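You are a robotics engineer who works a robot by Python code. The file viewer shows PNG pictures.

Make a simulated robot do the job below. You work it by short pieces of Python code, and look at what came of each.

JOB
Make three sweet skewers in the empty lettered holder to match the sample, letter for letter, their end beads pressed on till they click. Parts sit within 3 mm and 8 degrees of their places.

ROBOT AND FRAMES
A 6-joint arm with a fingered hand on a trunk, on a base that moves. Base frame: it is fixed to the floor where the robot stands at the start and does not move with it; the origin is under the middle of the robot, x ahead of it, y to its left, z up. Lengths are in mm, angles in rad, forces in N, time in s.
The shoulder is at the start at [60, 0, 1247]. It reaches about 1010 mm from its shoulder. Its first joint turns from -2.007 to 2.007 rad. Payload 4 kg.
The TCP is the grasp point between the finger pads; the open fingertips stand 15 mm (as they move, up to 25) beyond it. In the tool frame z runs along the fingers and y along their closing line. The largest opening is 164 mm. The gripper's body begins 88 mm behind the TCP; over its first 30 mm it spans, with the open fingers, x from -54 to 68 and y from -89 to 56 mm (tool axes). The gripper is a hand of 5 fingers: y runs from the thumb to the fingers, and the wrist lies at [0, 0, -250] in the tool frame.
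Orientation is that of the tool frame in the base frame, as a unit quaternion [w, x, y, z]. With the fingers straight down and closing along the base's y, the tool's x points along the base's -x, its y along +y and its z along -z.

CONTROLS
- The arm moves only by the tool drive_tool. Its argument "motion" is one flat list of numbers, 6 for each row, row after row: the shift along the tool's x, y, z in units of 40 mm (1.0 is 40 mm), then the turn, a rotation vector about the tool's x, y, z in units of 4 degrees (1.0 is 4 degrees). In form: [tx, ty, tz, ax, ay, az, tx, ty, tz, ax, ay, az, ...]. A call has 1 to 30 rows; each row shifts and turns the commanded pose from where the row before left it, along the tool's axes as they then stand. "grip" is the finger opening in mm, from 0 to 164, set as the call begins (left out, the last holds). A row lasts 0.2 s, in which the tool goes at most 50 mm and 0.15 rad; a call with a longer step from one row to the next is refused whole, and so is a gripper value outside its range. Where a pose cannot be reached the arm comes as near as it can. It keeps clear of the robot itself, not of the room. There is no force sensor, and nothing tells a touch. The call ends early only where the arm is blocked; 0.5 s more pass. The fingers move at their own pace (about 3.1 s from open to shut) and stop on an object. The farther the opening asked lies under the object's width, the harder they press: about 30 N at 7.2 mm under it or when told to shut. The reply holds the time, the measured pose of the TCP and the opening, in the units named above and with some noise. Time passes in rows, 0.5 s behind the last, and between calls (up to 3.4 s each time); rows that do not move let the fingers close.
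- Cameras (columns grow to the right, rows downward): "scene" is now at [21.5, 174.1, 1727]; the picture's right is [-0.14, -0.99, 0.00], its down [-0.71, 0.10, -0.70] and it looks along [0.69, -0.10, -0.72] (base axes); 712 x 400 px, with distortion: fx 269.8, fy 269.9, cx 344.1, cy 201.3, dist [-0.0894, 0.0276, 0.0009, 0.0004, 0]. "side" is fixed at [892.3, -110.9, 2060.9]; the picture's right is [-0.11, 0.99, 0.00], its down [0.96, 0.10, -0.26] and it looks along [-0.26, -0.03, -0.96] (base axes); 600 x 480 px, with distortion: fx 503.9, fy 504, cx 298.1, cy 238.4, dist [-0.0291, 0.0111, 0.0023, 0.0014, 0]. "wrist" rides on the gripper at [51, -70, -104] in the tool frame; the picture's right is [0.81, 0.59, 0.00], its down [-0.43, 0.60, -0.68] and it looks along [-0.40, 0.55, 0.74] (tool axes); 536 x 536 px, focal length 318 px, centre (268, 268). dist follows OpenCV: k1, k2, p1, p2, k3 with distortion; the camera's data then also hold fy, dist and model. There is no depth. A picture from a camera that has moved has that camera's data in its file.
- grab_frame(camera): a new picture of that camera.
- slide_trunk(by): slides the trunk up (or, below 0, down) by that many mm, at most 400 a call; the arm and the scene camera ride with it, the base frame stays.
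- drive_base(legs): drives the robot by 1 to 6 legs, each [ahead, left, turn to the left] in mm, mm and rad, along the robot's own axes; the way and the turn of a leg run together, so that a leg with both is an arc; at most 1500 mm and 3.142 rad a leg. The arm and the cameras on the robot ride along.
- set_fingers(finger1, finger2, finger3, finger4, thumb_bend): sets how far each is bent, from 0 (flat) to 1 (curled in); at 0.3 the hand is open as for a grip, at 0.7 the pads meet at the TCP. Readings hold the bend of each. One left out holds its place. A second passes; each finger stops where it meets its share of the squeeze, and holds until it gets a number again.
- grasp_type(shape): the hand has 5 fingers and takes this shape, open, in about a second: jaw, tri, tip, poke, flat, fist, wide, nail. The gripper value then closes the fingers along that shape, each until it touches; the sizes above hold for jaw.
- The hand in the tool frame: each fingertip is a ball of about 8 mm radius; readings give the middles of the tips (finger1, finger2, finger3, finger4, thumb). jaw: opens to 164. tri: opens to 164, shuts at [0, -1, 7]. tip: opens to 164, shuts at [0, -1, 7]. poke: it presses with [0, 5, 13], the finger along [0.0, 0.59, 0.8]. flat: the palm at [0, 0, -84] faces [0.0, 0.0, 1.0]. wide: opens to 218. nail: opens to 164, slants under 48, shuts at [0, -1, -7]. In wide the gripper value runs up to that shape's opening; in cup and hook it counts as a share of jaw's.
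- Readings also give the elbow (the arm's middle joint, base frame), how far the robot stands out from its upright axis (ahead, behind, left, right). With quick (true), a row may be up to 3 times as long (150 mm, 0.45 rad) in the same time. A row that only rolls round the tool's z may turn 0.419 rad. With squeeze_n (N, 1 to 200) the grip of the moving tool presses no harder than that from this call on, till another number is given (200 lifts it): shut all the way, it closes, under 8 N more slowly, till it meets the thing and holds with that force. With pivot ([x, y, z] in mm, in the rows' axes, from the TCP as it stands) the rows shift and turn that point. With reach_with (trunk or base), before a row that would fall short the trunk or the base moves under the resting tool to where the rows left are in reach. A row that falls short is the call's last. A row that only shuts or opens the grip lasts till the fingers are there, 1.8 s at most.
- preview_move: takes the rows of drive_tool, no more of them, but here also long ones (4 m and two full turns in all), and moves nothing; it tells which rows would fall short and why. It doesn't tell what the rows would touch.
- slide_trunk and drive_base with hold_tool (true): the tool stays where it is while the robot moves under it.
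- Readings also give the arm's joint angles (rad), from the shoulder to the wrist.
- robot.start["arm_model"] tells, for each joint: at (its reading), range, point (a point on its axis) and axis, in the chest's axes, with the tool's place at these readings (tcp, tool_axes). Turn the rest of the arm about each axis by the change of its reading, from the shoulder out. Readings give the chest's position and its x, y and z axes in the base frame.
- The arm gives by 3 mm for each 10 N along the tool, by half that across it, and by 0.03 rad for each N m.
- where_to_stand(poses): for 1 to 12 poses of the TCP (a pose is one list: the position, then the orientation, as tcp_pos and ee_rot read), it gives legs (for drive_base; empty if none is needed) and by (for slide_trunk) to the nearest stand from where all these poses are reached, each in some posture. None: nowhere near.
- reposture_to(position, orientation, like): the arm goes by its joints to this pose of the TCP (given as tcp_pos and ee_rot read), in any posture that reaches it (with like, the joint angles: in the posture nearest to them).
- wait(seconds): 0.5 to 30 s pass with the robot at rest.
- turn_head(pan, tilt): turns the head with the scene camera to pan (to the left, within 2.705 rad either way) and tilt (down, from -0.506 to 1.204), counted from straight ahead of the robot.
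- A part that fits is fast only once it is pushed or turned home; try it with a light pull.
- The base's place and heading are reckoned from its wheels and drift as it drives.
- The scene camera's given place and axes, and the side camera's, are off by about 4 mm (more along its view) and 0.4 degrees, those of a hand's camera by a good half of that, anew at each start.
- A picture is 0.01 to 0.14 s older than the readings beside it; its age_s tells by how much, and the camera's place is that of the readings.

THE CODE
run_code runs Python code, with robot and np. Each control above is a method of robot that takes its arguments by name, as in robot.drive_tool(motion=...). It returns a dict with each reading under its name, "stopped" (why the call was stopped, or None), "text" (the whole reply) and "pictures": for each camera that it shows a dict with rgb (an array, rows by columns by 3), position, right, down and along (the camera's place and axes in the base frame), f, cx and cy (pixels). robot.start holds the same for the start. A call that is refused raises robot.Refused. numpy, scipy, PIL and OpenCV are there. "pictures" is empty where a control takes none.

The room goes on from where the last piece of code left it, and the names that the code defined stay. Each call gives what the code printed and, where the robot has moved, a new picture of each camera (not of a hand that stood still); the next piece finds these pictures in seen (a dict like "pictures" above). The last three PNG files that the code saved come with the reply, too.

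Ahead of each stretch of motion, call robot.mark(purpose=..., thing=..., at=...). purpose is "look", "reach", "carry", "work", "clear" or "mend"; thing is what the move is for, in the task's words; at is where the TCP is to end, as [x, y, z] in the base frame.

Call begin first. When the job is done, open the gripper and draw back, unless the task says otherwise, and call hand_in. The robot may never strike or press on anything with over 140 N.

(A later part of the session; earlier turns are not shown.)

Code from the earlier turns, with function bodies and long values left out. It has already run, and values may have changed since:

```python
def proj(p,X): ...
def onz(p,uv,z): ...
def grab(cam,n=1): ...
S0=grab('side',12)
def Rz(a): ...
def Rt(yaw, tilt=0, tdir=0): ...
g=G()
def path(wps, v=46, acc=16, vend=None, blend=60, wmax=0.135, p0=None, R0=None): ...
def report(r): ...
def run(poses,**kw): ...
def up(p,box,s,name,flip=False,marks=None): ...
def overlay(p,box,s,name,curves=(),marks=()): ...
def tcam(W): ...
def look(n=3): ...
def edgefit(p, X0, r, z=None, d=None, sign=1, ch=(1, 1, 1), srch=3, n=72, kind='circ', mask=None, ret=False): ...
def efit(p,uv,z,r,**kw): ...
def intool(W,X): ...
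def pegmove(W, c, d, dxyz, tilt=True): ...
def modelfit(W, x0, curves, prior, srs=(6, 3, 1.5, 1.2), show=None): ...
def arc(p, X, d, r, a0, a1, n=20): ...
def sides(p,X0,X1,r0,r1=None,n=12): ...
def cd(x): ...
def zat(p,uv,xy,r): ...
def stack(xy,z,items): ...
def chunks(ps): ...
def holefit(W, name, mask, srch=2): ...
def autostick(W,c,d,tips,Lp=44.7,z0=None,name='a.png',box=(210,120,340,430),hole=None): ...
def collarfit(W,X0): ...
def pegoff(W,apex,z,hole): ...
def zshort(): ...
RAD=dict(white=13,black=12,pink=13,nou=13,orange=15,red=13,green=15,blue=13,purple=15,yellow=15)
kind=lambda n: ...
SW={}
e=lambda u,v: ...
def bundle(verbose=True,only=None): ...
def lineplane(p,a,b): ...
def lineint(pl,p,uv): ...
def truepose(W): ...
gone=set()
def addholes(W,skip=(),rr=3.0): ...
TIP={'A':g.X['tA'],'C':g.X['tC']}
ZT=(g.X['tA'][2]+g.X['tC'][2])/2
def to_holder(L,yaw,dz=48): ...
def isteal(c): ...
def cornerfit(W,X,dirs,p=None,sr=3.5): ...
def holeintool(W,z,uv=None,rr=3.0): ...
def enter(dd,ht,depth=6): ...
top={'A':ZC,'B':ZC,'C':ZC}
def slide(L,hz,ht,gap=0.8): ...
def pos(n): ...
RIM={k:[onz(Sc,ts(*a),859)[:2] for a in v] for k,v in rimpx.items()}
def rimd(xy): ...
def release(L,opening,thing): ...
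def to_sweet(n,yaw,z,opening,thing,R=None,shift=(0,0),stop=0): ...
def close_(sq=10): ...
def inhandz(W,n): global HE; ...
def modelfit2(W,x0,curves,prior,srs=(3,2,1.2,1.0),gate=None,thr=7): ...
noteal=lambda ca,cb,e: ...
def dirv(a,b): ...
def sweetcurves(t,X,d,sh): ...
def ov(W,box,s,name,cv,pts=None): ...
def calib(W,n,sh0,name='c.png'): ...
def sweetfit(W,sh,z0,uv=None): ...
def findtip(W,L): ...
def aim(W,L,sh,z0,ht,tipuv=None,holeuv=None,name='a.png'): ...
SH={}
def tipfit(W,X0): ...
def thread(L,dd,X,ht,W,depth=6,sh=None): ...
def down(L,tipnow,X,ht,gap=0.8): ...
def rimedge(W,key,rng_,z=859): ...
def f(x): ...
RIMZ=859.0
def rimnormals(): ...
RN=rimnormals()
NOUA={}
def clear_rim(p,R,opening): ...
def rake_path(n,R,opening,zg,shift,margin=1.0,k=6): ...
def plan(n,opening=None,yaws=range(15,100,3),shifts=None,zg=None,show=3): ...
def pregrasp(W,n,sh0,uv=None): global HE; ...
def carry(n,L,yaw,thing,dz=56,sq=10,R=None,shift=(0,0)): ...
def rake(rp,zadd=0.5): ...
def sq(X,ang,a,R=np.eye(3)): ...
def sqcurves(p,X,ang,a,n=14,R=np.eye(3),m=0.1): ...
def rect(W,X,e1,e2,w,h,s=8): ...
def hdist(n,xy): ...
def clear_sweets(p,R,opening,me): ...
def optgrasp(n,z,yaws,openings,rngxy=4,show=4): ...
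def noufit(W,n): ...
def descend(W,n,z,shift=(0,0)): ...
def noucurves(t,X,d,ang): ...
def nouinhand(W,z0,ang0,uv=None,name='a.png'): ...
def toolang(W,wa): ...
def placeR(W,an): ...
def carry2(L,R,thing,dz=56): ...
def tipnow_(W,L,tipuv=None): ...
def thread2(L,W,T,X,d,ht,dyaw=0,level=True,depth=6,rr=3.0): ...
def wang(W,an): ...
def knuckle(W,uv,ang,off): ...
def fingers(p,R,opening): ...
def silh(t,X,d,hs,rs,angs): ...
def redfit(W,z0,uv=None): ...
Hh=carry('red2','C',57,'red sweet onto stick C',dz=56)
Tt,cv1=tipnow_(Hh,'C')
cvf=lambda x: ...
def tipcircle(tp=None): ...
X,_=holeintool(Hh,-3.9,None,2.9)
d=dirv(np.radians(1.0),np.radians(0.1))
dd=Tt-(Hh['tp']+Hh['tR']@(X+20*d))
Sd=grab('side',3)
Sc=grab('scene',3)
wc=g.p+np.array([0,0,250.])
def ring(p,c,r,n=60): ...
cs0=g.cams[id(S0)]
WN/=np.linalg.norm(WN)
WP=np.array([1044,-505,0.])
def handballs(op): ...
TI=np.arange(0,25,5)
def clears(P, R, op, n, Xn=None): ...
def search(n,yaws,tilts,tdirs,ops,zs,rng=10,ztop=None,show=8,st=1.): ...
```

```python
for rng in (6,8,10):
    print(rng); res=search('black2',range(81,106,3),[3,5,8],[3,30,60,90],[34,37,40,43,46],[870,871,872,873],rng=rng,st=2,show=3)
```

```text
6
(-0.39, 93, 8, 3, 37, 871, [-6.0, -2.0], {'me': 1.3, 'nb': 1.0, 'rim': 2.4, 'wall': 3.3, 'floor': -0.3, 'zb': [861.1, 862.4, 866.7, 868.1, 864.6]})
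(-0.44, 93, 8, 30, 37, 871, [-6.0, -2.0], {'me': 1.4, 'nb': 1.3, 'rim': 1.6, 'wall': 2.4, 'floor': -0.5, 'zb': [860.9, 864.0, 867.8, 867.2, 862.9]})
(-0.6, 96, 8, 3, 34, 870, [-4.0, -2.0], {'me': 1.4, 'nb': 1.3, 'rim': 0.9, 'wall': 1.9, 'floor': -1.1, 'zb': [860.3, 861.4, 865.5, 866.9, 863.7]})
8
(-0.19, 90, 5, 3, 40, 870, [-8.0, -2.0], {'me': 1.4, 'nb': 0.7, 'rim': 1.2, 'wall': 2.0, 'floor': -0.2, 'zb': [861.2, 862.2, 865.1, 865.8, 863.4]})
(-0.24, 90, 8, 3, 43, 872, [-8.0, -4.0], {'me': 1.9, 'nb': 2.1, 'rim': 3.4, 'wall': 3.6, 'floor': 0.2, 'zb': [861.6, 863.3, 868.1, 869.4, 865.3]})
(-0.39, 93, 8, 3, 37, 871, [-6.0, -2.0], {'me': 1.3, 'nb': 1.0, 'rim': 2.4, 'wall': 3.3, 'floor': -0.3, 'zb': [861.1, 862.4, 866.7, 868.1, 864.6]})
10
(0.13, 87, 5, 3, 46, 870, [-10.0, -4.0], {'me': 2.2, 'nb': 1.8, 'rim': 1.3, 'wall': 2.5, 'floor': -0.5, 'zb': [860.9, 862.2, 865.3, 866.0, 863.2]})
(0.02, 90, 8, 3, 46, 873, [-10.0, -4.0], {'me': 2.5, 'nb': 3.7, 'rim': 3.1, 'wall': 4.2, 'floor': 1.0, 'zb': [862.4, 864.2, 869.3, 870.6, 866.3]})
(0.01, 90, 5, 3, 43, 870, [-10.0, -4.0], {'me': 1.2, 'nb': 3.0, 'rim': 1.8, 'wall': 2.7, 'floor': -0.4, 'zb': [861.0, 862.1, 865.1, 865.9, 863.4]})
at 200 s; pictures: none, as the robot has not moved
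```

```python
g.shape='tri'
def handballs(op):
    r=op/2+8; C=[];Rr=[]
    for k,a in enumerate(np.radians([72,144,216,288,0])):
        u=np.array([np.sin(a),-np.cos(a),0])
        seg=[(r,6.5,8.4),(r+7.5,-1.5,9.3),(r+15.5,-9.5,9.8),(r+30,-42,11),(45,-90,11.5)]
        if g.shape=='tri' and k in (0,3): seg=[(117,-12,9),(112,-22,10),(105,-34,10),(85,-58,11),(45,-90,11.5)]
        for rr,z,rad in seg: C.append(u*rr+[0,0,z]); Rr.append(rad)
    C+=[np.array([0,0,-250.]),np.array([51,-70,-104.]),np.array([0,44,-100.])]; Rr+=[56,25,12]
    return np.array(C),np.array(Rr)
TI=np.array([5,10,20])
res=search('black2',[-3,0,3,6,9],[3,4,5,6],[3],[31,33,35,37,39],[869.5,870,870.5,871,872],rng=5,st=1,show=8)
```

```text
(1.69, 3, 3, 3, 37, 870.5, [-5.0, 0.0], {'me': 2.5, 'nb': 13.0, 'rim': 1.8, 'wall': 5.5, 'floor': 1.2, 'zb': [865.1, 865.1, 862.6]})
(1.62, 3, 3, 3, 37, 871, [-5.0, 0.0], {'me': 2.5, 'nb': 13.0, 'rim': 2.1, 'wall': 5.5, 'floor': 1.7, 'zb': [865.6, 865.6, 863.1]})
(1.6, 3, 4, 3, 37, 870.5, [-5.0, 0.0], {'me': 2.4, 'nb': 13.0, 'rim': 2.0, 'wall': 6.4, 'floor': 0.8, 'zb': [865.5, 865.5, 862.2]})
(1.56, 3, 3, 3, 35, 870.5, [-4.0, 0.0], {'me': 2.2, 'nb': 13.5, 'rim': 1.6, 'wall': 5.3, 'floor': 1.3, 'zb': [865.1, 865.1, 862.7]})
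(1.53, 3, 3, 3, 37, 870, [-5.0, 0.0], {'me': 2.5, 'nb': 13.0, 'rim': 1.5, 'wall': 5.5, 'floor': 0.7, 'zb': [864.6, 864.6, 862.1]})
(1.49, 3, 4, 3, 35, 870, [-4.0, 0.0], {'me': 2.2, 'nb': 13.5, 'rim': 1.6, 'wall': 6.2, 'floor': 0.3, 'zb': [865.0, 865.0, 861.7]})
(1.47, 3, 4, 3, 37, 871, [-5.0, 0.0], {'me': 2.4, 'nb': 13.0, 'rim': 2.4, 'wall': 6.4, 'floor': 1.3, 'zb': [866.0, 866.0, 862.7]})
(1.46, 3, 3, 3, 35, 872, [-3.0, -1.0], {'me': 2.5, 'nb': 15.0, 'rim': 1.9, 'wall': 4.4, 'floor': 2.8, 'zb': [866.6, 866.6, 864.2]})
at 200 s; pictures: none, as the robot has not moved
```

```python
Wr=release('C',38,'red sweet on C')
up(Wr,(170,100,380,330),4,'b.png')
robot.mark(purpose='reach',thing='black sweet for B',at=[986,-517.4,870.3])
r=robot.grasp_type(shape='tri'); g.r=r; report(r)
```

```text
t 201.7 stop None tcp [ 456.6  171.8 1034.2] err [-0.827 -0.325  0.2  ] rot err deg [ 0.22  -0.065 -0.102] gap 38.6 q [-0.764, 0.428, 0.0, 1.955, 0.002, 0.75, 0.267] chest z 1245.6
  tips [[25.9, -8.1, 6.9], [16.1, 22.1, 6.1], [-15.8, 21.8, 5.6], [-25.5, -9.1, 6.7], [0.1, -26.9, 5.9]]
  cam-derived tcp [ 456.67  171.33 1034.85] minus cmd [-0.75 -0.8   0.85] rot [ 0.31 -0.2  -0.03]
t 202.6 stop None tcp [ 456.5  171.3 1033.7] err [-0.927 -0.825 -0.3  ] rot err deg [ 0.22  -0.065 -0.102] gap 156.9 q [-0.763, 0.428, 0.0, 1.957, 0.002, 0.752, 0.267] chest z 1245.6
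  tips [[110.1, -36.3, -8.9], [51.8, 72.1, 7.7], [-51.8, 72.2, 8.4], [-104.4, -34.8, -3.9], [-0.3, -89.4, 6.7]]
at 203 s; pictures: scene, wrist, side, b.png
```

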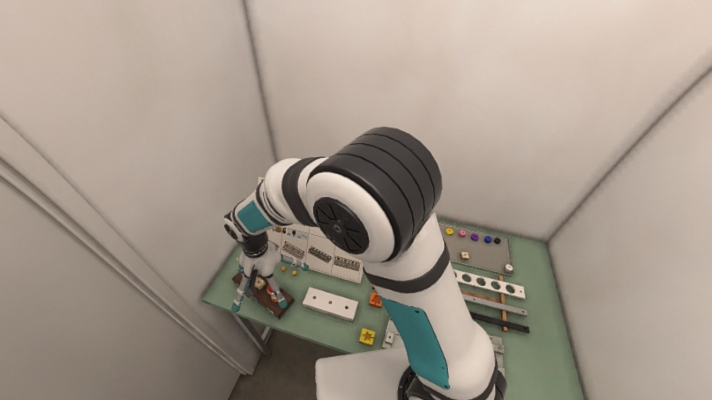

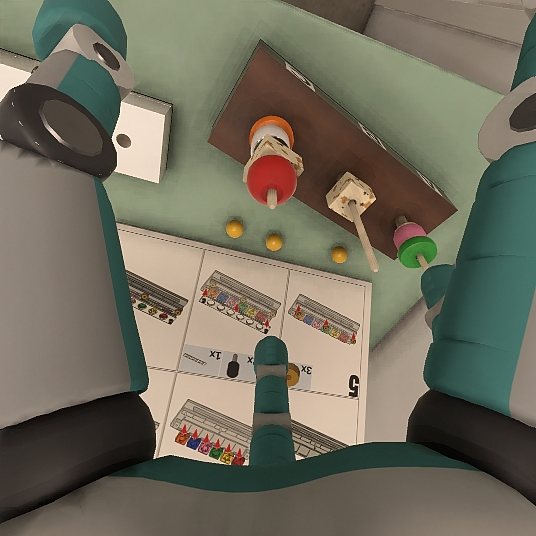

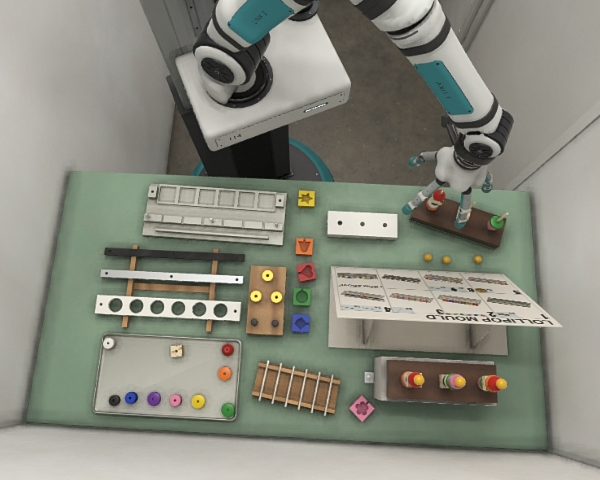

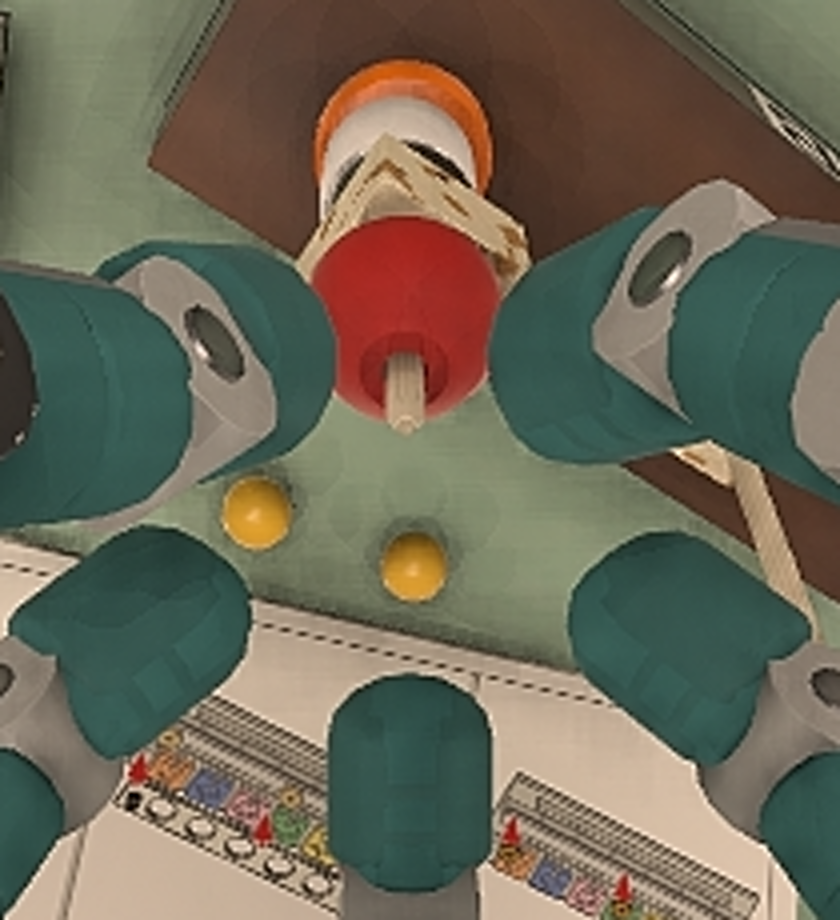

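```python
Wo=look()
print(onz(cs0,(25,420),850),onz(cs0,(70,172),850))
Rb=Rt(3,3,3)
edge=onz(cs0,(27,410),850)[1]; assert edge<-655,edge
T=to_sweet('black2',3,870.3,35,'black sweet for B',R=Rb,shift=(-4,0),stop=12)
h,_=pregrasp(T,'black2',None)
up(T,(150,110,400,360),4,'a.png')
```

```text
cam-derived tcp [ 456.62  170.86 1034.46] minus cmd [-0.81 -1.27  0.46] rot [ 0.22 -0.17 -0.04]
[1056.925 -715.533  850.   ] [ 448.935 -750.276  850.   ]
t 208.8 stop None tcp [ 986.6 -514.9  882.4] err [-0.775  0.99  -0.3  ] rot err deg [ 0.166  0.007 -0.079] gap 35.8 q [0.82, 1.215, 0.0, 0.965, 0.03, 0.911, -0.389] chest z 1247.7
  tips [[113.0, -36.6, -10.9], [14.7, 20.4, 5.9], [-14.3, 20.0, 6.2], [-113.4, -36.6, -11.5], [0.1, -25.5, 6.4]]
  cam-derived tcp [ 986.76 -516.04  882.61] minus cmd [-0.62 -0.15 -0.09] rot [ 0.16  0.06 -0.04]
   holes ['blue']
   efit [274.57 230.97] r 2.92 res 0.10 n 59
   in tool [-0.8  2.7 17.2]  tcp-cmd [-1.3 -0.4 -0.5]
at 209 s; pictures: scene, wrist, side, a.png
```

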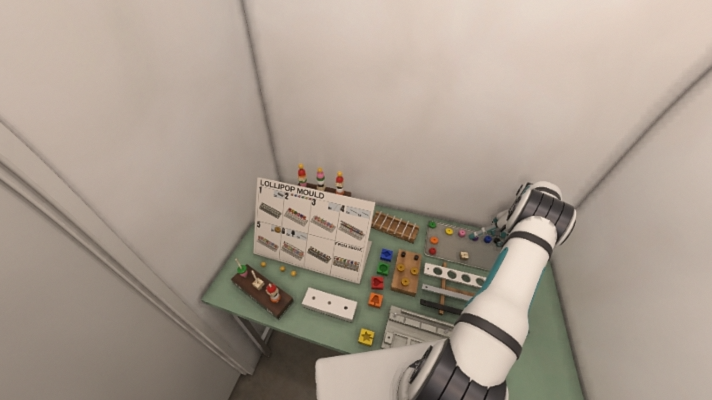

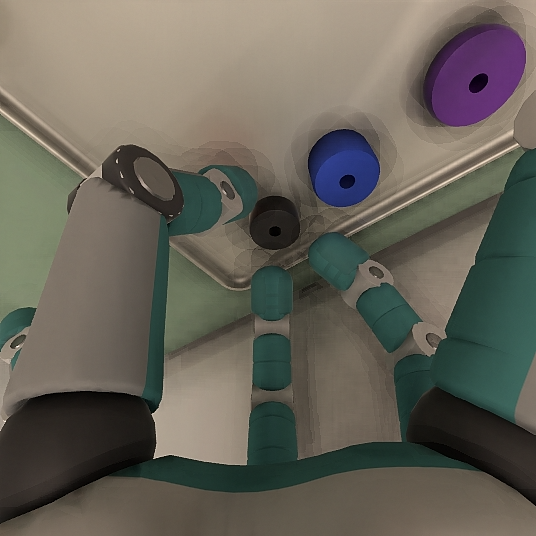

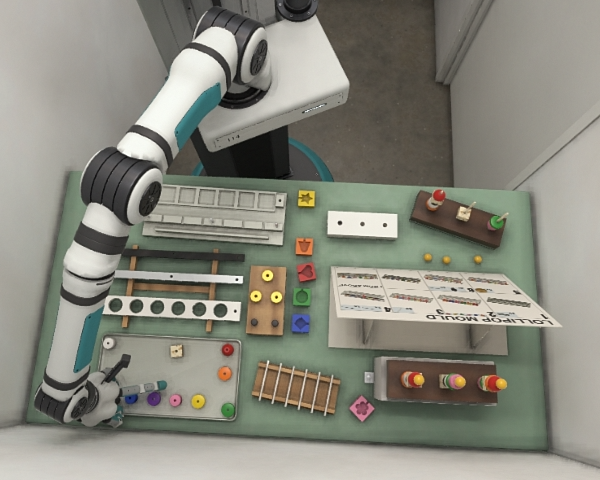

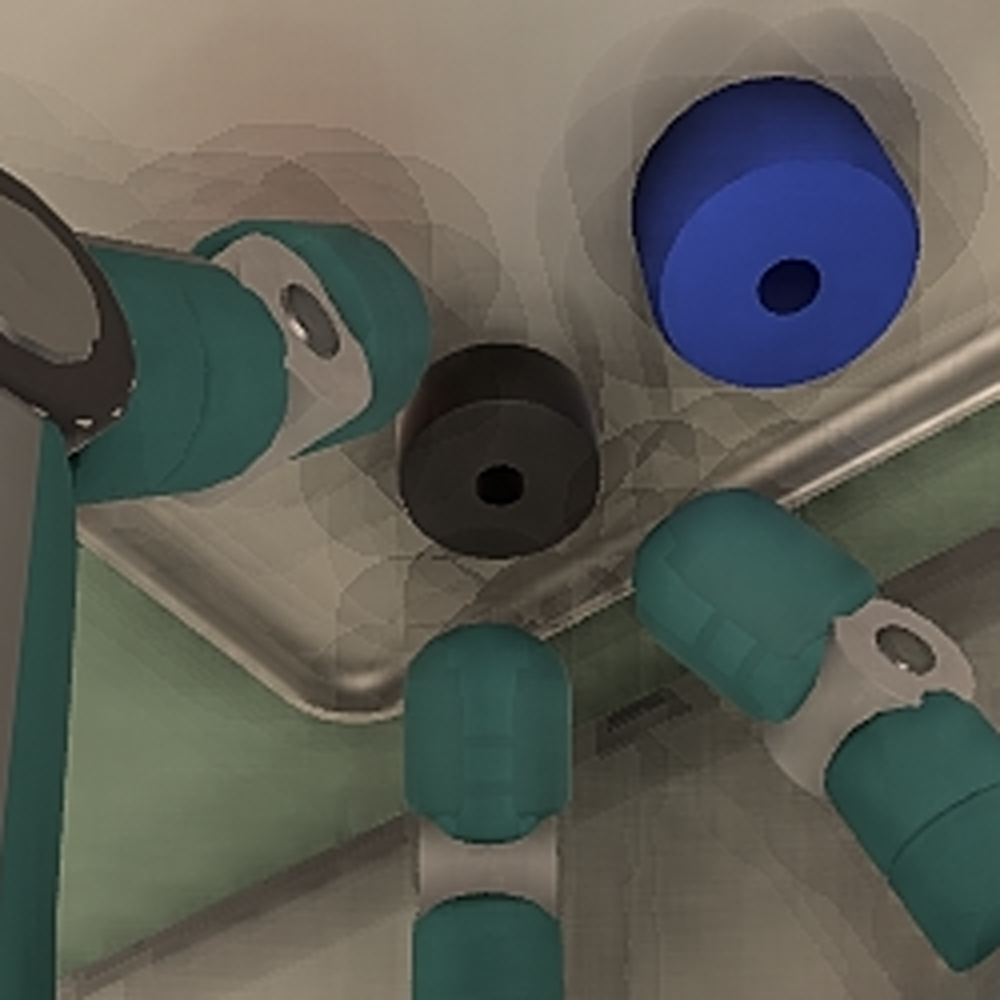

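```python
print(g.X['black2'],clears(np.array([np.r_[g.X['black2'][:2]+[-4.1,0],870.1]]),g.cR,35,'black2'))
T2=descend(T,'black2',870.1,shift=(-4.1,0))
up(T2,(190,150,370,330),5,'a.png'); print(holeintool(T2,4.9,proj(tcam(T2),np.array([0,3.5,4.9])))[0])
```

```text
[ 989.641 -516.919  865.2  ] {'me': array([2.408]), 'nb': array([13.154]), 'rim': array([1.267]), 'wall': array([5.18]), 'floor': array([0.874]), 'zb': array([[864.689, 864.689, 862.274]])}
t 210.3 stop None tcp [ 984.7 -518.5  870.8] err [-2.168 -1.992  0.209] rot err deg [ 0.248  0.088 -0.156] gap 34.9 q [0.822, 1.239, 0.0, 0.949, 0.028, 0.904, -0.391] chest z 1247.7
  tips [[113.0, -36.6, -10.9], [14.7, 20.4, 5.9], [-14.3, 20.0, 6.2], [-113.4, -36.6, -11.5], [0.1, -25.5, 6.4]]
  cam-derived tcp [ 985.29 -517.86  871.15] minus cmd [-1.58 -1.36  0.55] rot [ 0.14  0.05 -0.02]
   hole px [279.21 247.67] r 2.78 res 0.09 n 59 tool [0.68 3.66 4.9 ]
[0.685 3.663 4.9  ]
at 210 s; pictures: scene, wrist, side, a.png
```

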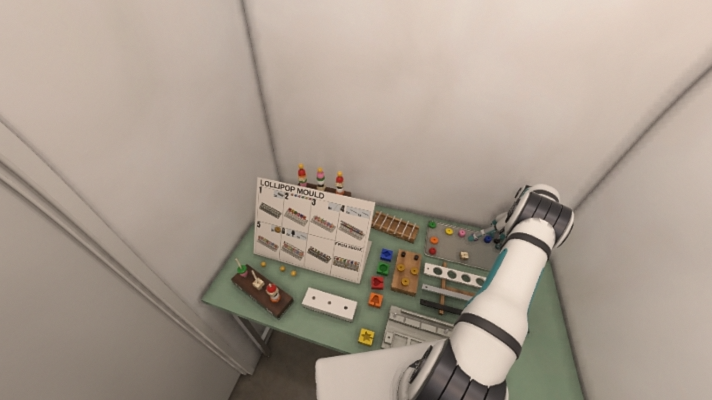

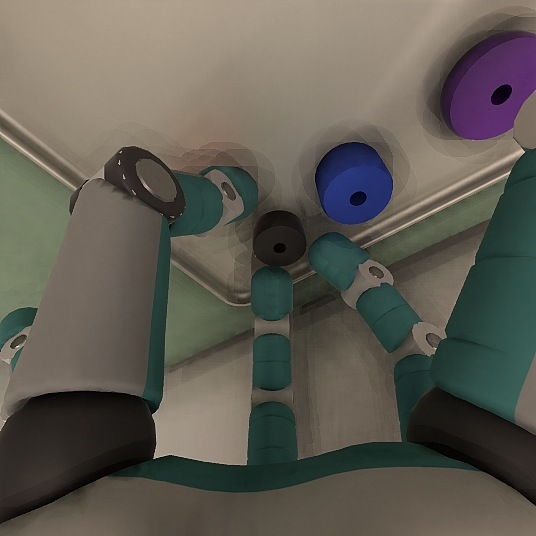

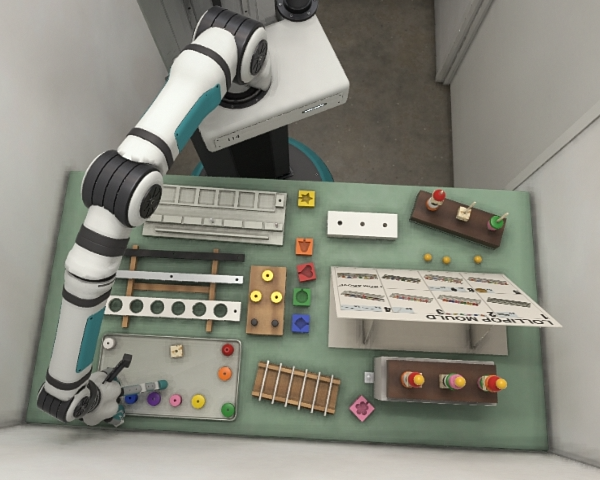

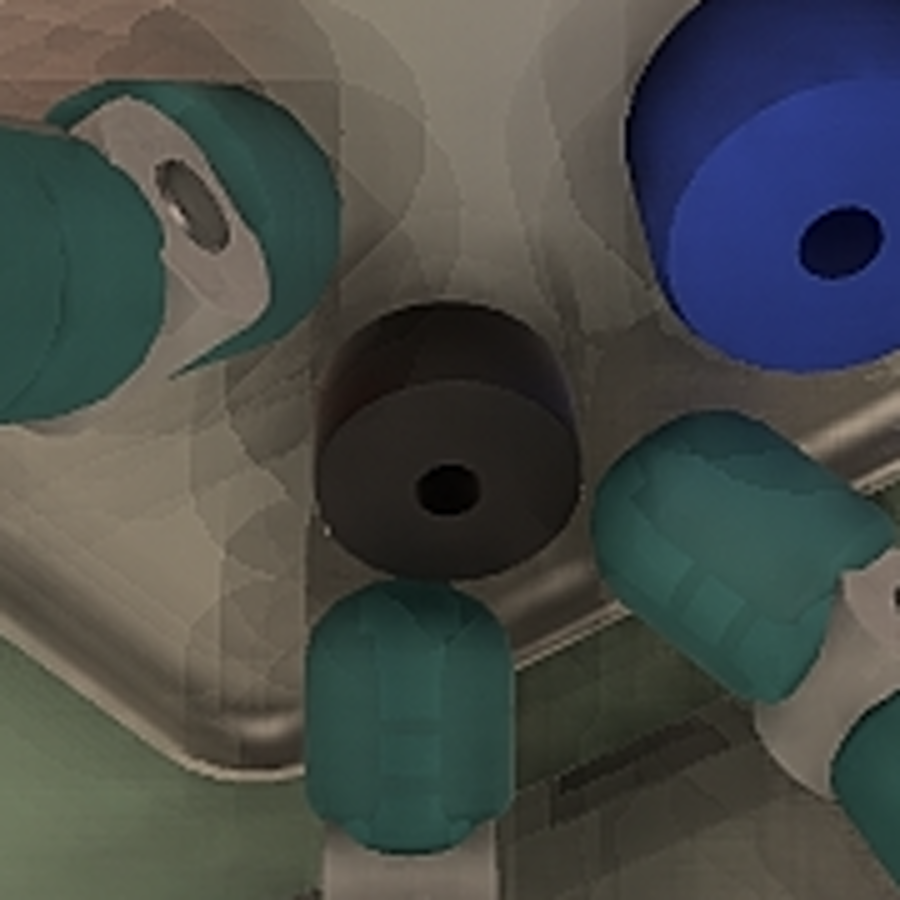

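```python
tp=g.cp+[-0.5,0,-1.0]
r=run([(tp,g.cR)]*3,grip=0,squeeze_n=7); Wc=look(); gone.add('black2')
up(Wc,(190,150,370,330),5,'a.png'); print(holeintool(Wc,4.3,proj(tcam(Wc),np.array([0,1.5,4.3])))[0])
def holderclear(L,yaw,z,op,R=None):
    C,rad=handballs(op); R=Rt(yaw) if R is None else R; Q=[];rr=[]
    for k in range(5):
        c=C[5*k:5*k+5]; r_=rad[5*k:5*k+5]
        for s in np.linspace(0,4,33): Q.append([np.interp(s,range(5),c[:,j]) for j in range(3)]); rr.append(np.interp(s,range(5),r_))
    Q=np.r_[TIP[L][:2],z]+np.array(Q)@R.T; rr=np.array(rr); o={}
    for M in 'ABC':
        if M==L: continue
        hd=np.linalg.norm(Q[:,:2]-TIP[M][:2],axis=1)
        o[M]=round(float(min((np.hypot(np.maximum(hd-2.5,0),np.maximum(Q[:,2]-ZT,0))-rr).min(),(np.hypot(np.maximum(hd-18,0),np.maximum(Q[:,2]-top[M],0))-rr).min())),1)
    return o
for y in (44,48,52,57): print(y,holderclear('B',y,939,36))
```

```text
t 211.4 stop None tcp [ 983.9 -518.4  869.9] err [-2.468 -1.892  0.309] rot err deg [ 0.248  0.088 -0.156] gap 20.9 q [0.822, 1.241, 0.0, 0.951, 0.028, 0.902, -0.391] chest z 1246.4
  tips [[113.0, -36.6, -10.9], [10.9, 15.4, 7.1], [-10.7, 16.6, 6.7], [-113.4, -36.6, -11.5], [0.5, -17.0, 6.7]]
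  cam-derived tcp [ 983.88 -517.88  869.77] minus cmd [-2.49 -1.37  0.18] rot [ 0.19  0.07 -0.11]
   hole px [273.61 244.66] r 2.76 res 0.15 n 59 tool [-0.05  0.51  4.3 ]
[-0.051  0.508  4.3  ]
44 {'A': 5.7, 'C': 11.6}
48 {'A': 7.2, 'C': 7.8}
52 {'A': 9.4, 'C': 4.1}
57 {'A': 13.0, 'C': -0.3}
at 211 s; pictures: scene, wrist, side, a.png
```

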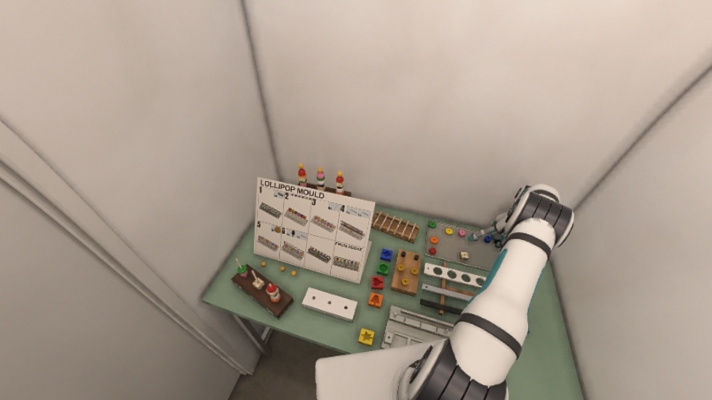

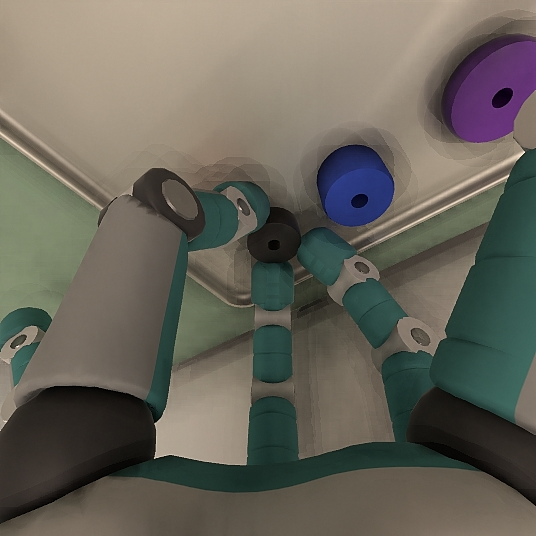

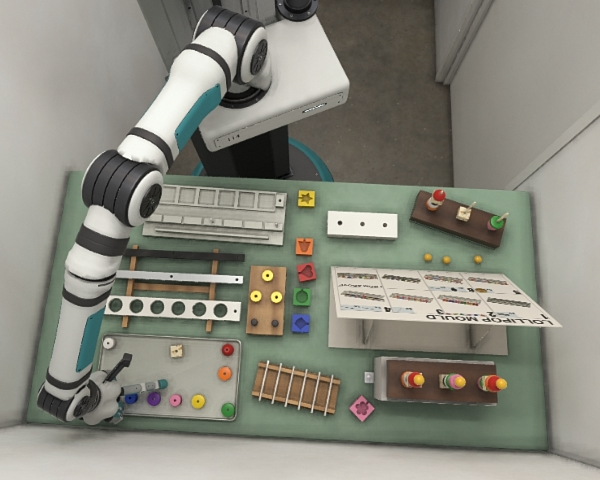

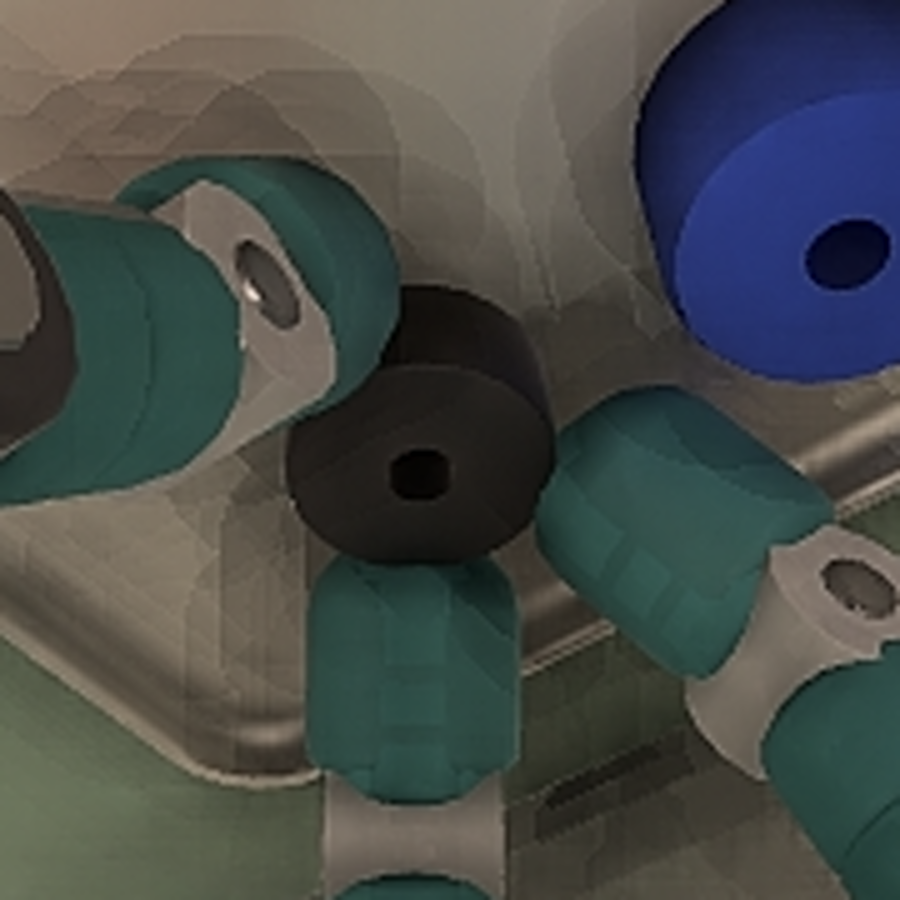

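```python
def gripcentre():
    tp=np.array(g.r['fingertips'])
    if g.shape=='tri':
        tp=tp[[1,2,4]]; c,_=tipcircle(tp); return np.r_[c[0],c[1]-0.6,tp[:,2].mean()]
    return tp.mean(0)
def sweetfit(W,sh,z0,uv=None,sz=0.7):
    t=tcam(W); h,_=holeintool(W,z0,uv,sh[0]); cen=gripcentre()
    cv=lambda x:sweetcurves(t,x[:3],dirv(*x[3:5]),sh)
    def prior(x):
        d=dirv(*x[3:5]); gp=x[:3]+d*(cen[2]-x[2])/d[2]
        return np.r_[(gp[:2]-cen[:2])/0.8,(x[2]-z0)/sz,x[3:5]/0.08]
    x,res,pts=modelfit2(W,np.r_[h,0,0],cv,prior,srs=(2.5,2,1.2,1.0),gate=lambda ca,cb,e:~(isteal(ca)&isteal(cb)))
    print('   sweet top',x[:3].round(2),'tilt deg',np.degrees(x[3:5]).round(1),'res %.2f n %d'%(res,len(pts)),'centre',cen.round(1))
    return x[:3],dirv(*x[3:5]),cv(x),pts
def carry2(L,R,thing,dz=56,sq=None):
    robot.mark(purpose='carry',thing=thing,at=[float(TIP[L][0]),float(TIP[L][1]),float(top[L]+18)])
    p=g.cp; T=TIP[L]+[1.0,0,0]; T[2]=ZT+dz+0.8
    ps=path([(p+[-1,0,30],g.cR,15),(np.r_[p[:2]+[-15,5],950],None,45),((700,-210,1015),None,110),((545,-40,T[2]),None,110),(T,R)],v=48,acc=11,vend=14)
    r=run(ps) if sq is None else run(ps,grip=0,squeeze_n=sq); return look()
Hh=carry2('B',Rt(48),'black sweet onto stick B',dz=54,sq=10)
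Tt,cv1=tipnow_(Hh,'B'); X,d,cv2_,pts=sweetfit(Hh,SH['black'],4.3,uv=(273.6,244.7))
print((Tt-(Hh['tp']+Hh['tR']@(X+12.2*d))).round(2),Tt); ov(Hh,(220,160,330,300),8,'a.png',cv1+cv2_,pts)
```

```text
t 217.5 stop None tcp [ 476.2  244.4 1052.6] err [-0.411 -0.687 -0.354] rot err deg [ 0.337  0.239 -0.305] gap 22.2 q [-0.77, 0.565, 0.0, 1.674, 0.007, 0.895, 0.433] chest z 1246.6
  tips [[89.6, -28.7, 4.9], [9.5, 13.6, 6.0], [-10.8, 15.2, 5.8], [-89.4, -28.8, 5.2], [-0.1, -16.1, 5.9]]
  cam-derived tcp [ 474.9   245.09 1052.26] minus cmd [-1.71  0.01 -0.7 ] rot [ 0.27  0.09 -0.38]
   tip px [271.49 187.89] shift from guess [ 0.34 -0.21 -0.15  0.01] res 0.12 n 34/36
   hole px [272.65 246.74] r 2.85 res 0.12 n 59 tool [-1.04  1.19  4.3 ]
   sweet top [-1.5   1.77  5.2 ] tilt deg [-1.2 -1.1] res 0.16 n 95 centre [-1.7  0.2  5.9]
[ -1.44   0.17 -36.78] [476.385 244.959 998.246]
at 218 s; pictures: scene, wrist, side, a.png
```

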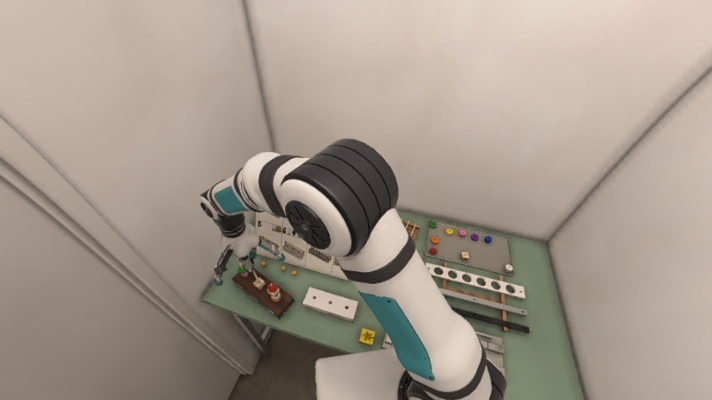

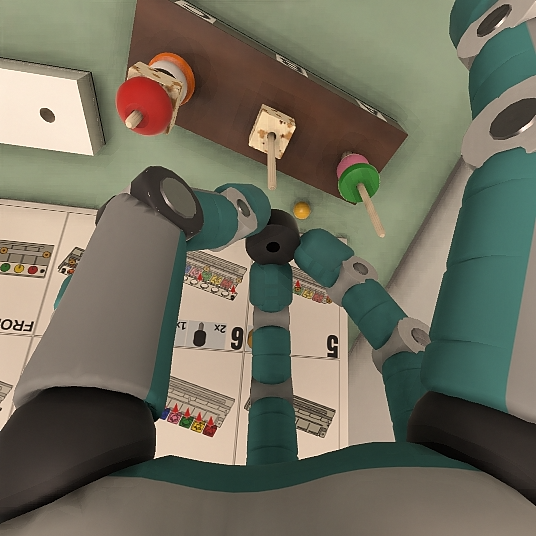

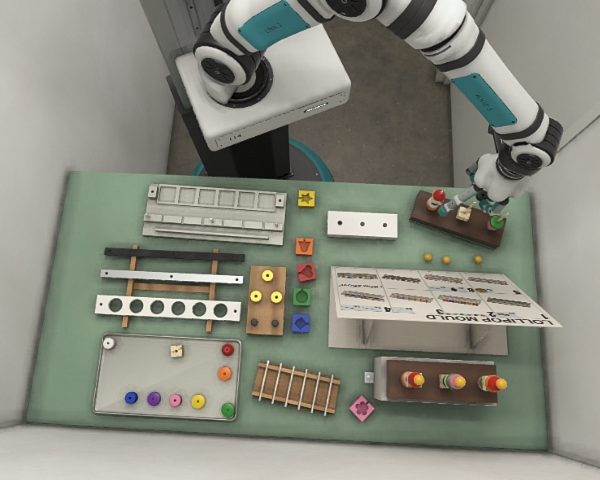

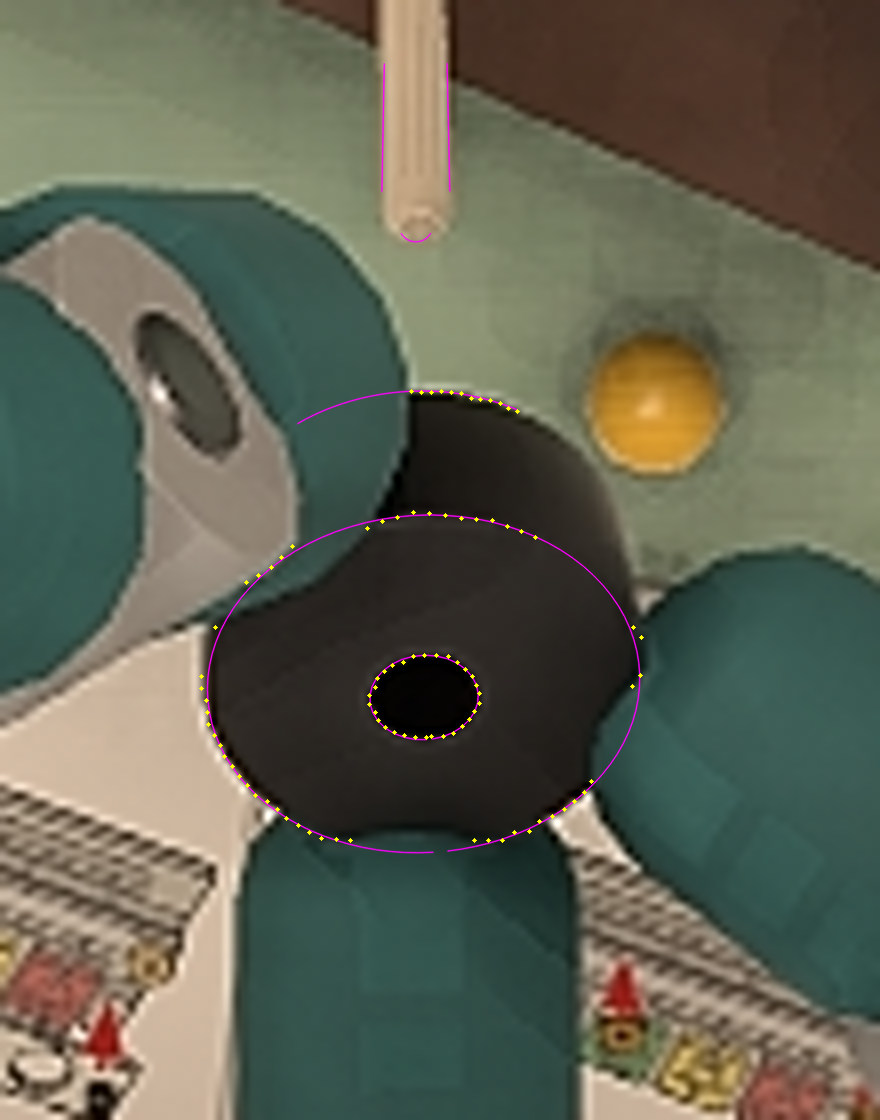

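```python
X,d,cv2_,pts=sweetfit(Hh,SH['black'],4.3,uv=(272.6,246.7),sz=0.25)
Wd=thread2('B',Hh,Tt,X,d,12.2,level=False,rr=2.9); print(top)
```

```text
hole px [272.65 246.73] r 2.87 res 0.12 n 59 tool [-1.03  1.19  4.3 ]
   sweet top [-1.5   1.78  5.21] tilt deg [-1.2 -1.1] res 0.13 n 96 centre [-1.7  0.2  5.9]
   mouth -> tip [ -1.45   0.16 -36.77]
t 219.0 stop None tcp [ 475.   245.6 1011. ] err [-0.163  0.349  0.817] rot err deg [ 0.337  0.239 -0.305] gap 22.3 q [-0.771, 0.634, 0.0, 1.684, 0.007, 0.817, 0.433] chest z 1246.6
  tips [[89.6, -28.7, 4.9], [11.0, 14.2, 5.9], [-10.8, 15.2, 5.8], [-89.4, -28.8, 5.2], [-0.1, -16.1, 5.9]]
  cam-derived tcp [ 475.41  243.94 1009.8 ] minus cmd [ 0.24 -1.31 -0.38] rot [ 0.28  0.13 -0.29]
   hole px [272.84 246.8 ] r 2.91 res 0.08 n 59 tool [-1.4   1.87  5.21]
   short by 0.2, sweet shifted 0.1
t 220.6 stop None tcp [474.7 244.9 941.3] err [ 0.024 -0.647 -0.41 ] rot err deg [ 0.337  0.239 -0.305] gap 22.3 q [-0.771, 0.759, 0.0, 1.676, 0.007, 0.702, 0.433] chest z 1246.6
  tips [[89.6, -28.7, 4.9], [11.0, 14.2, 5.9], [-10.8, 15.2, 5.8], [-89.4, -28.8, 5.2], [-0.1, -16.1, 5.9]]
  cam-derived tcp [474.81 245.08 942.18] minus cmd [ 0.14 -0.47  0.47] rot [ 0.18  0.12 -0.27]
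   seated; short by 0.0
{'A': 934.9, 'B': 934.9, 'C': 984.9}
at 221 s; pictures: scene, wrist, side, b.png
```

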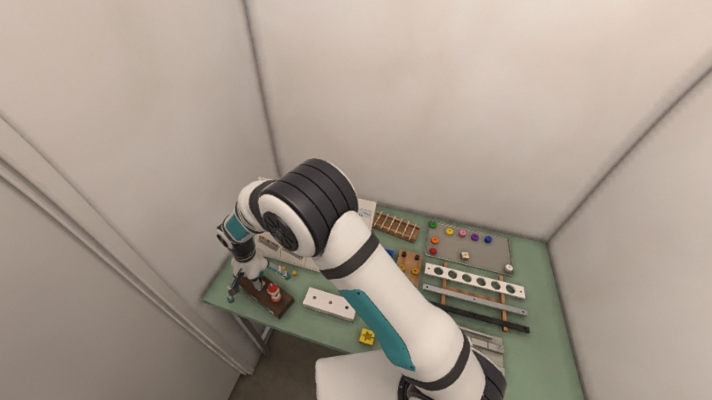

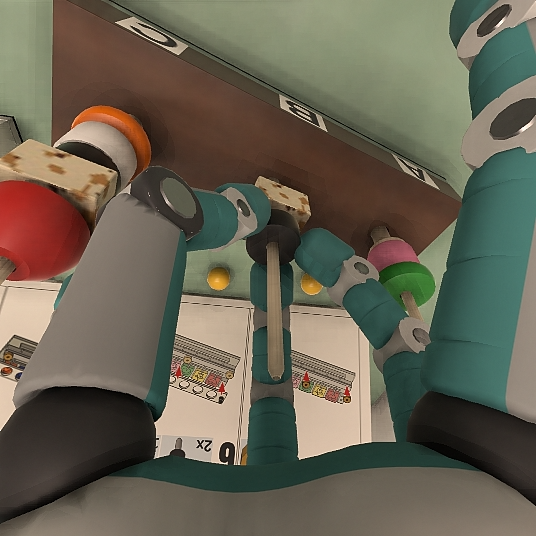

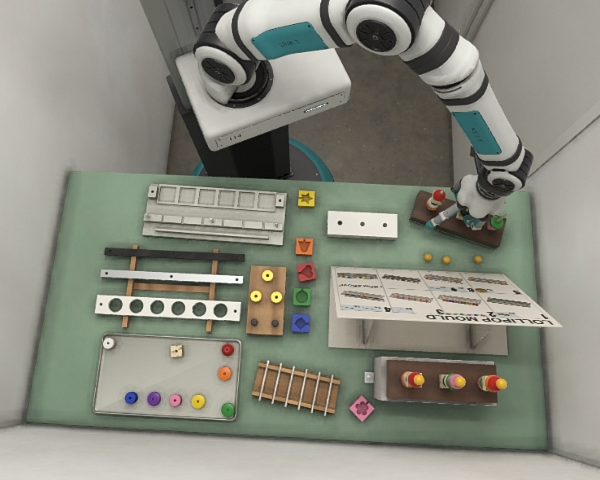

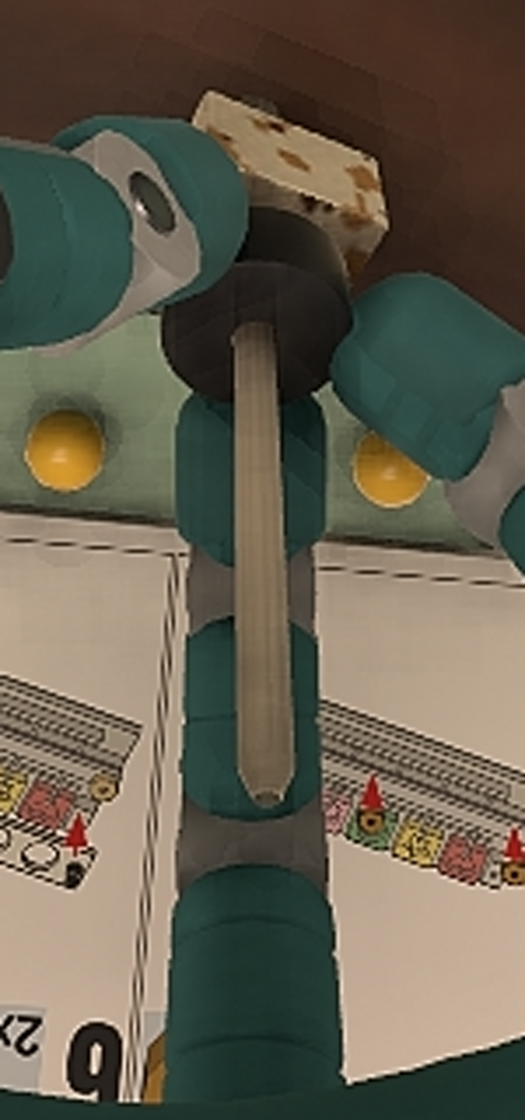

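```python
Wr=release('B',35,'black sweet on B')
up(Wr,(100,20,420,300),3,'b.png')
print(rimd(pos('white1')[:2]),pos('white1'))
```

```text
t 223.0 stop None tcp [ 474.3  244.3 1034.8] err [-0.376 -1.247  0.8  ] rot err deg [ 0.337  0.239 -0.305] gap 34.9 q [-0.77, 0.593, 0.0, 1.679, 0.007, 0.862, 0.433] chest z 1246.6
  tips [[112.6, -37.5, -10.9], [14.9, 19.6, 7.0], [-14.6, 19.8, 6.3], [-112.9, -35.6, -11.4], [-0.6, -24.9, 7.1]]
  cam-derived tcp [ 474.43  245.58 1034.78] minus cmd [-0.25  0.04  0.78] rot [ 0.32  0.22 -0.24]
[ 25.835 152.617  19.377 306.519] [ 866.155 -552.697  872.783]
at 223 s; pictures: scene, wrist, side, b.png
```

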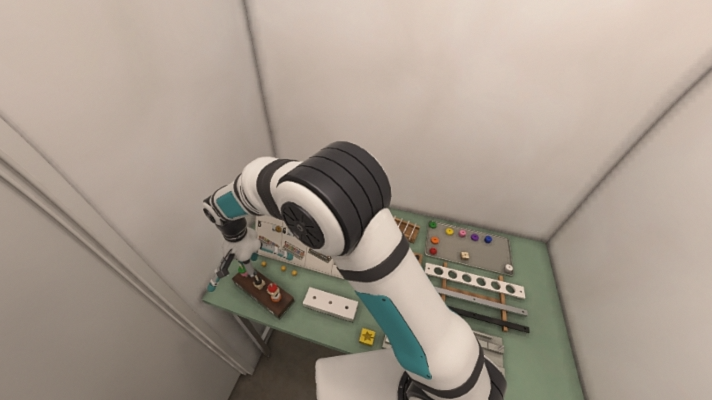

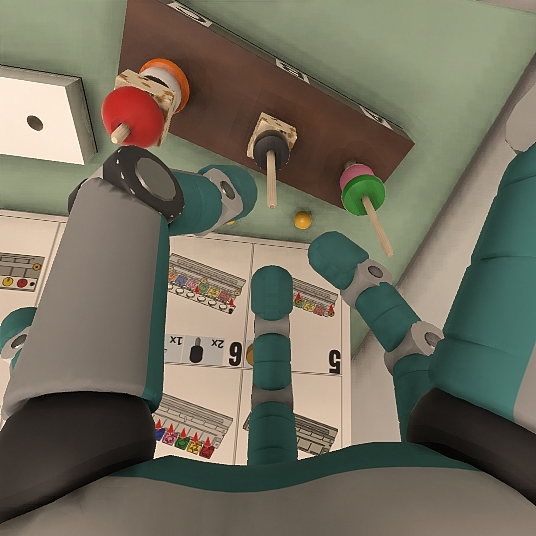

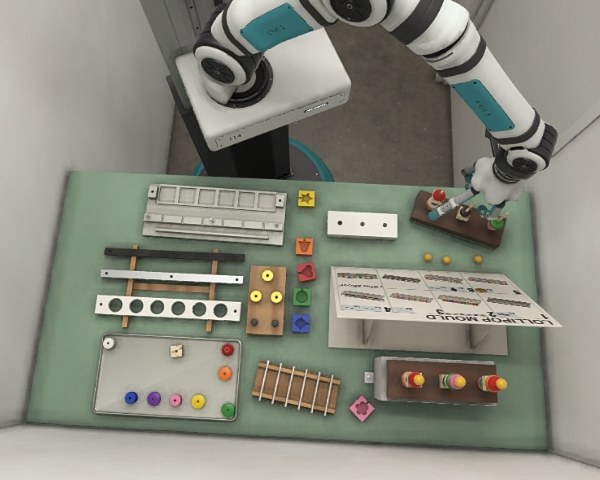

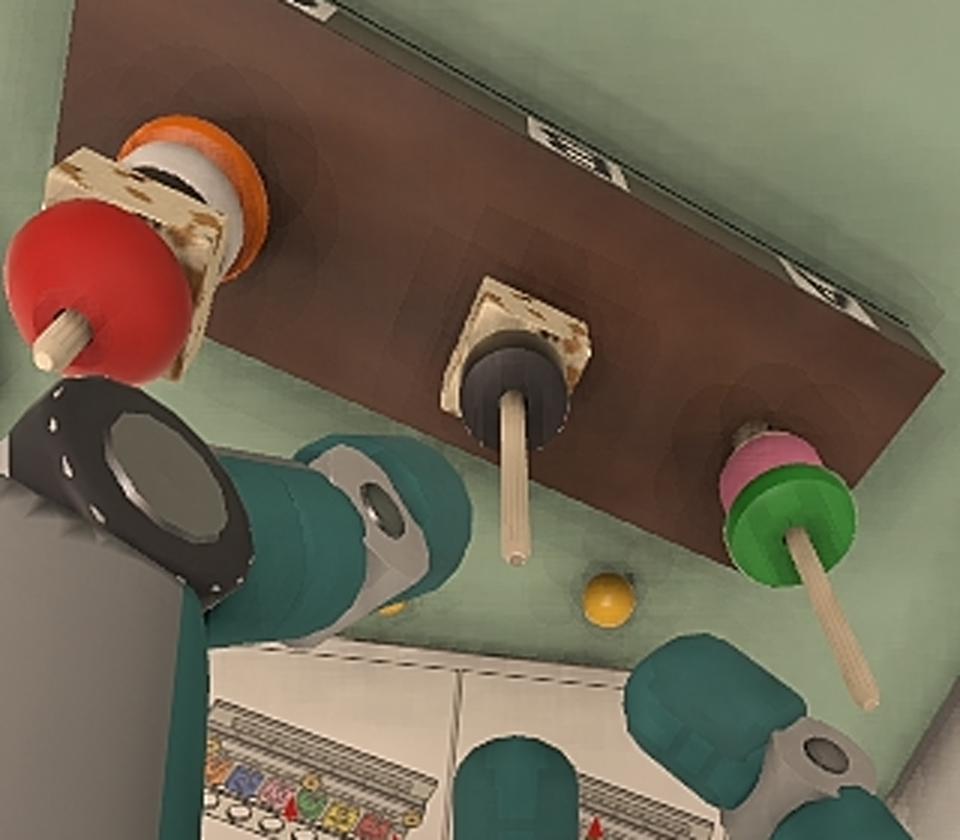

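```python
g.shape='jaw'; TI=np.arange(0,25,5)
Xw=pos('white1')
print(clears(np.array([np.r_[Xw[:2],875.6]]),Rt(50),35,'white1'))
robot.mark(purpose='reach',thing='white sweet for B',at=[float(Xw[0]),float(Xw[1]),875.6])
r=robot.grasp_type(shape='jaw'); g.r=r; report(r)
T=to_sweet('white1',50,875.8,36,'white sweet for B',stop=0)
h,_=pregrasp(T,'white1',None)
up(T,(170,130,380,340),4,'a.png')
```

```text
{'me': array([5.]), 'nb': array([20.]), 'rim': array([1.7]), 'wall': array([114.494]), 'floor': array([7.7]), 'zb': array([[869.1, 869.1, 869.1, 869.1, 869.1]])}
t 223.9 stop None tcp [ 474.3  244.3 1033.4] err [-0.376 -1.247 -0.6  ] rot err deg [ 0.337  0.239 -0.305] gap 154.7 q [-0.77, 0.595, 0.0, 1.679, 0.007, 0.862, 0.433] chest z 1246.6
  tips [[86.0, -28.7, 6.7], [51.8, 72.2, 7.5], [-52.5, 72.3, 7.2], [-86.2, -28.3, 6.0], [-0.5, -88.7, 6.9]]
t 229.2 stop None tcp [ 867.3 -555.   876.1] err [-0.455 -3.803 -0.1  ] rot err deg [ 0.108 -0.039  0.014] gap 36.2 q [0.932, 0.998, 0.0, 1.424, 0.007, 0.719, -1.307] chest z 1246.5
  tips [[23.4, -7.9, 5.6], [14.6, 20.6, 6.9], [-14.4, 21.6, 5.7], [-24.0, -8.0, 5.9], [0.5, -26.1, 6.2]]
  cam-derived tcp [ 867.05 -554.22  876.6 ] minus cmd [-0.71 -3.03  0.4 ] rot [ 0.22 -0.15 -0.07]
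   holes ['blue']
   efit [277.08 245.78] r 2.98 res 0.10 n 59
   in tool [1.5 0.8 2.7]  tcp-cmd [-0.9 -3.5 -0.4]
at 229 s; pictures: scene, wrist, side, a.png
```

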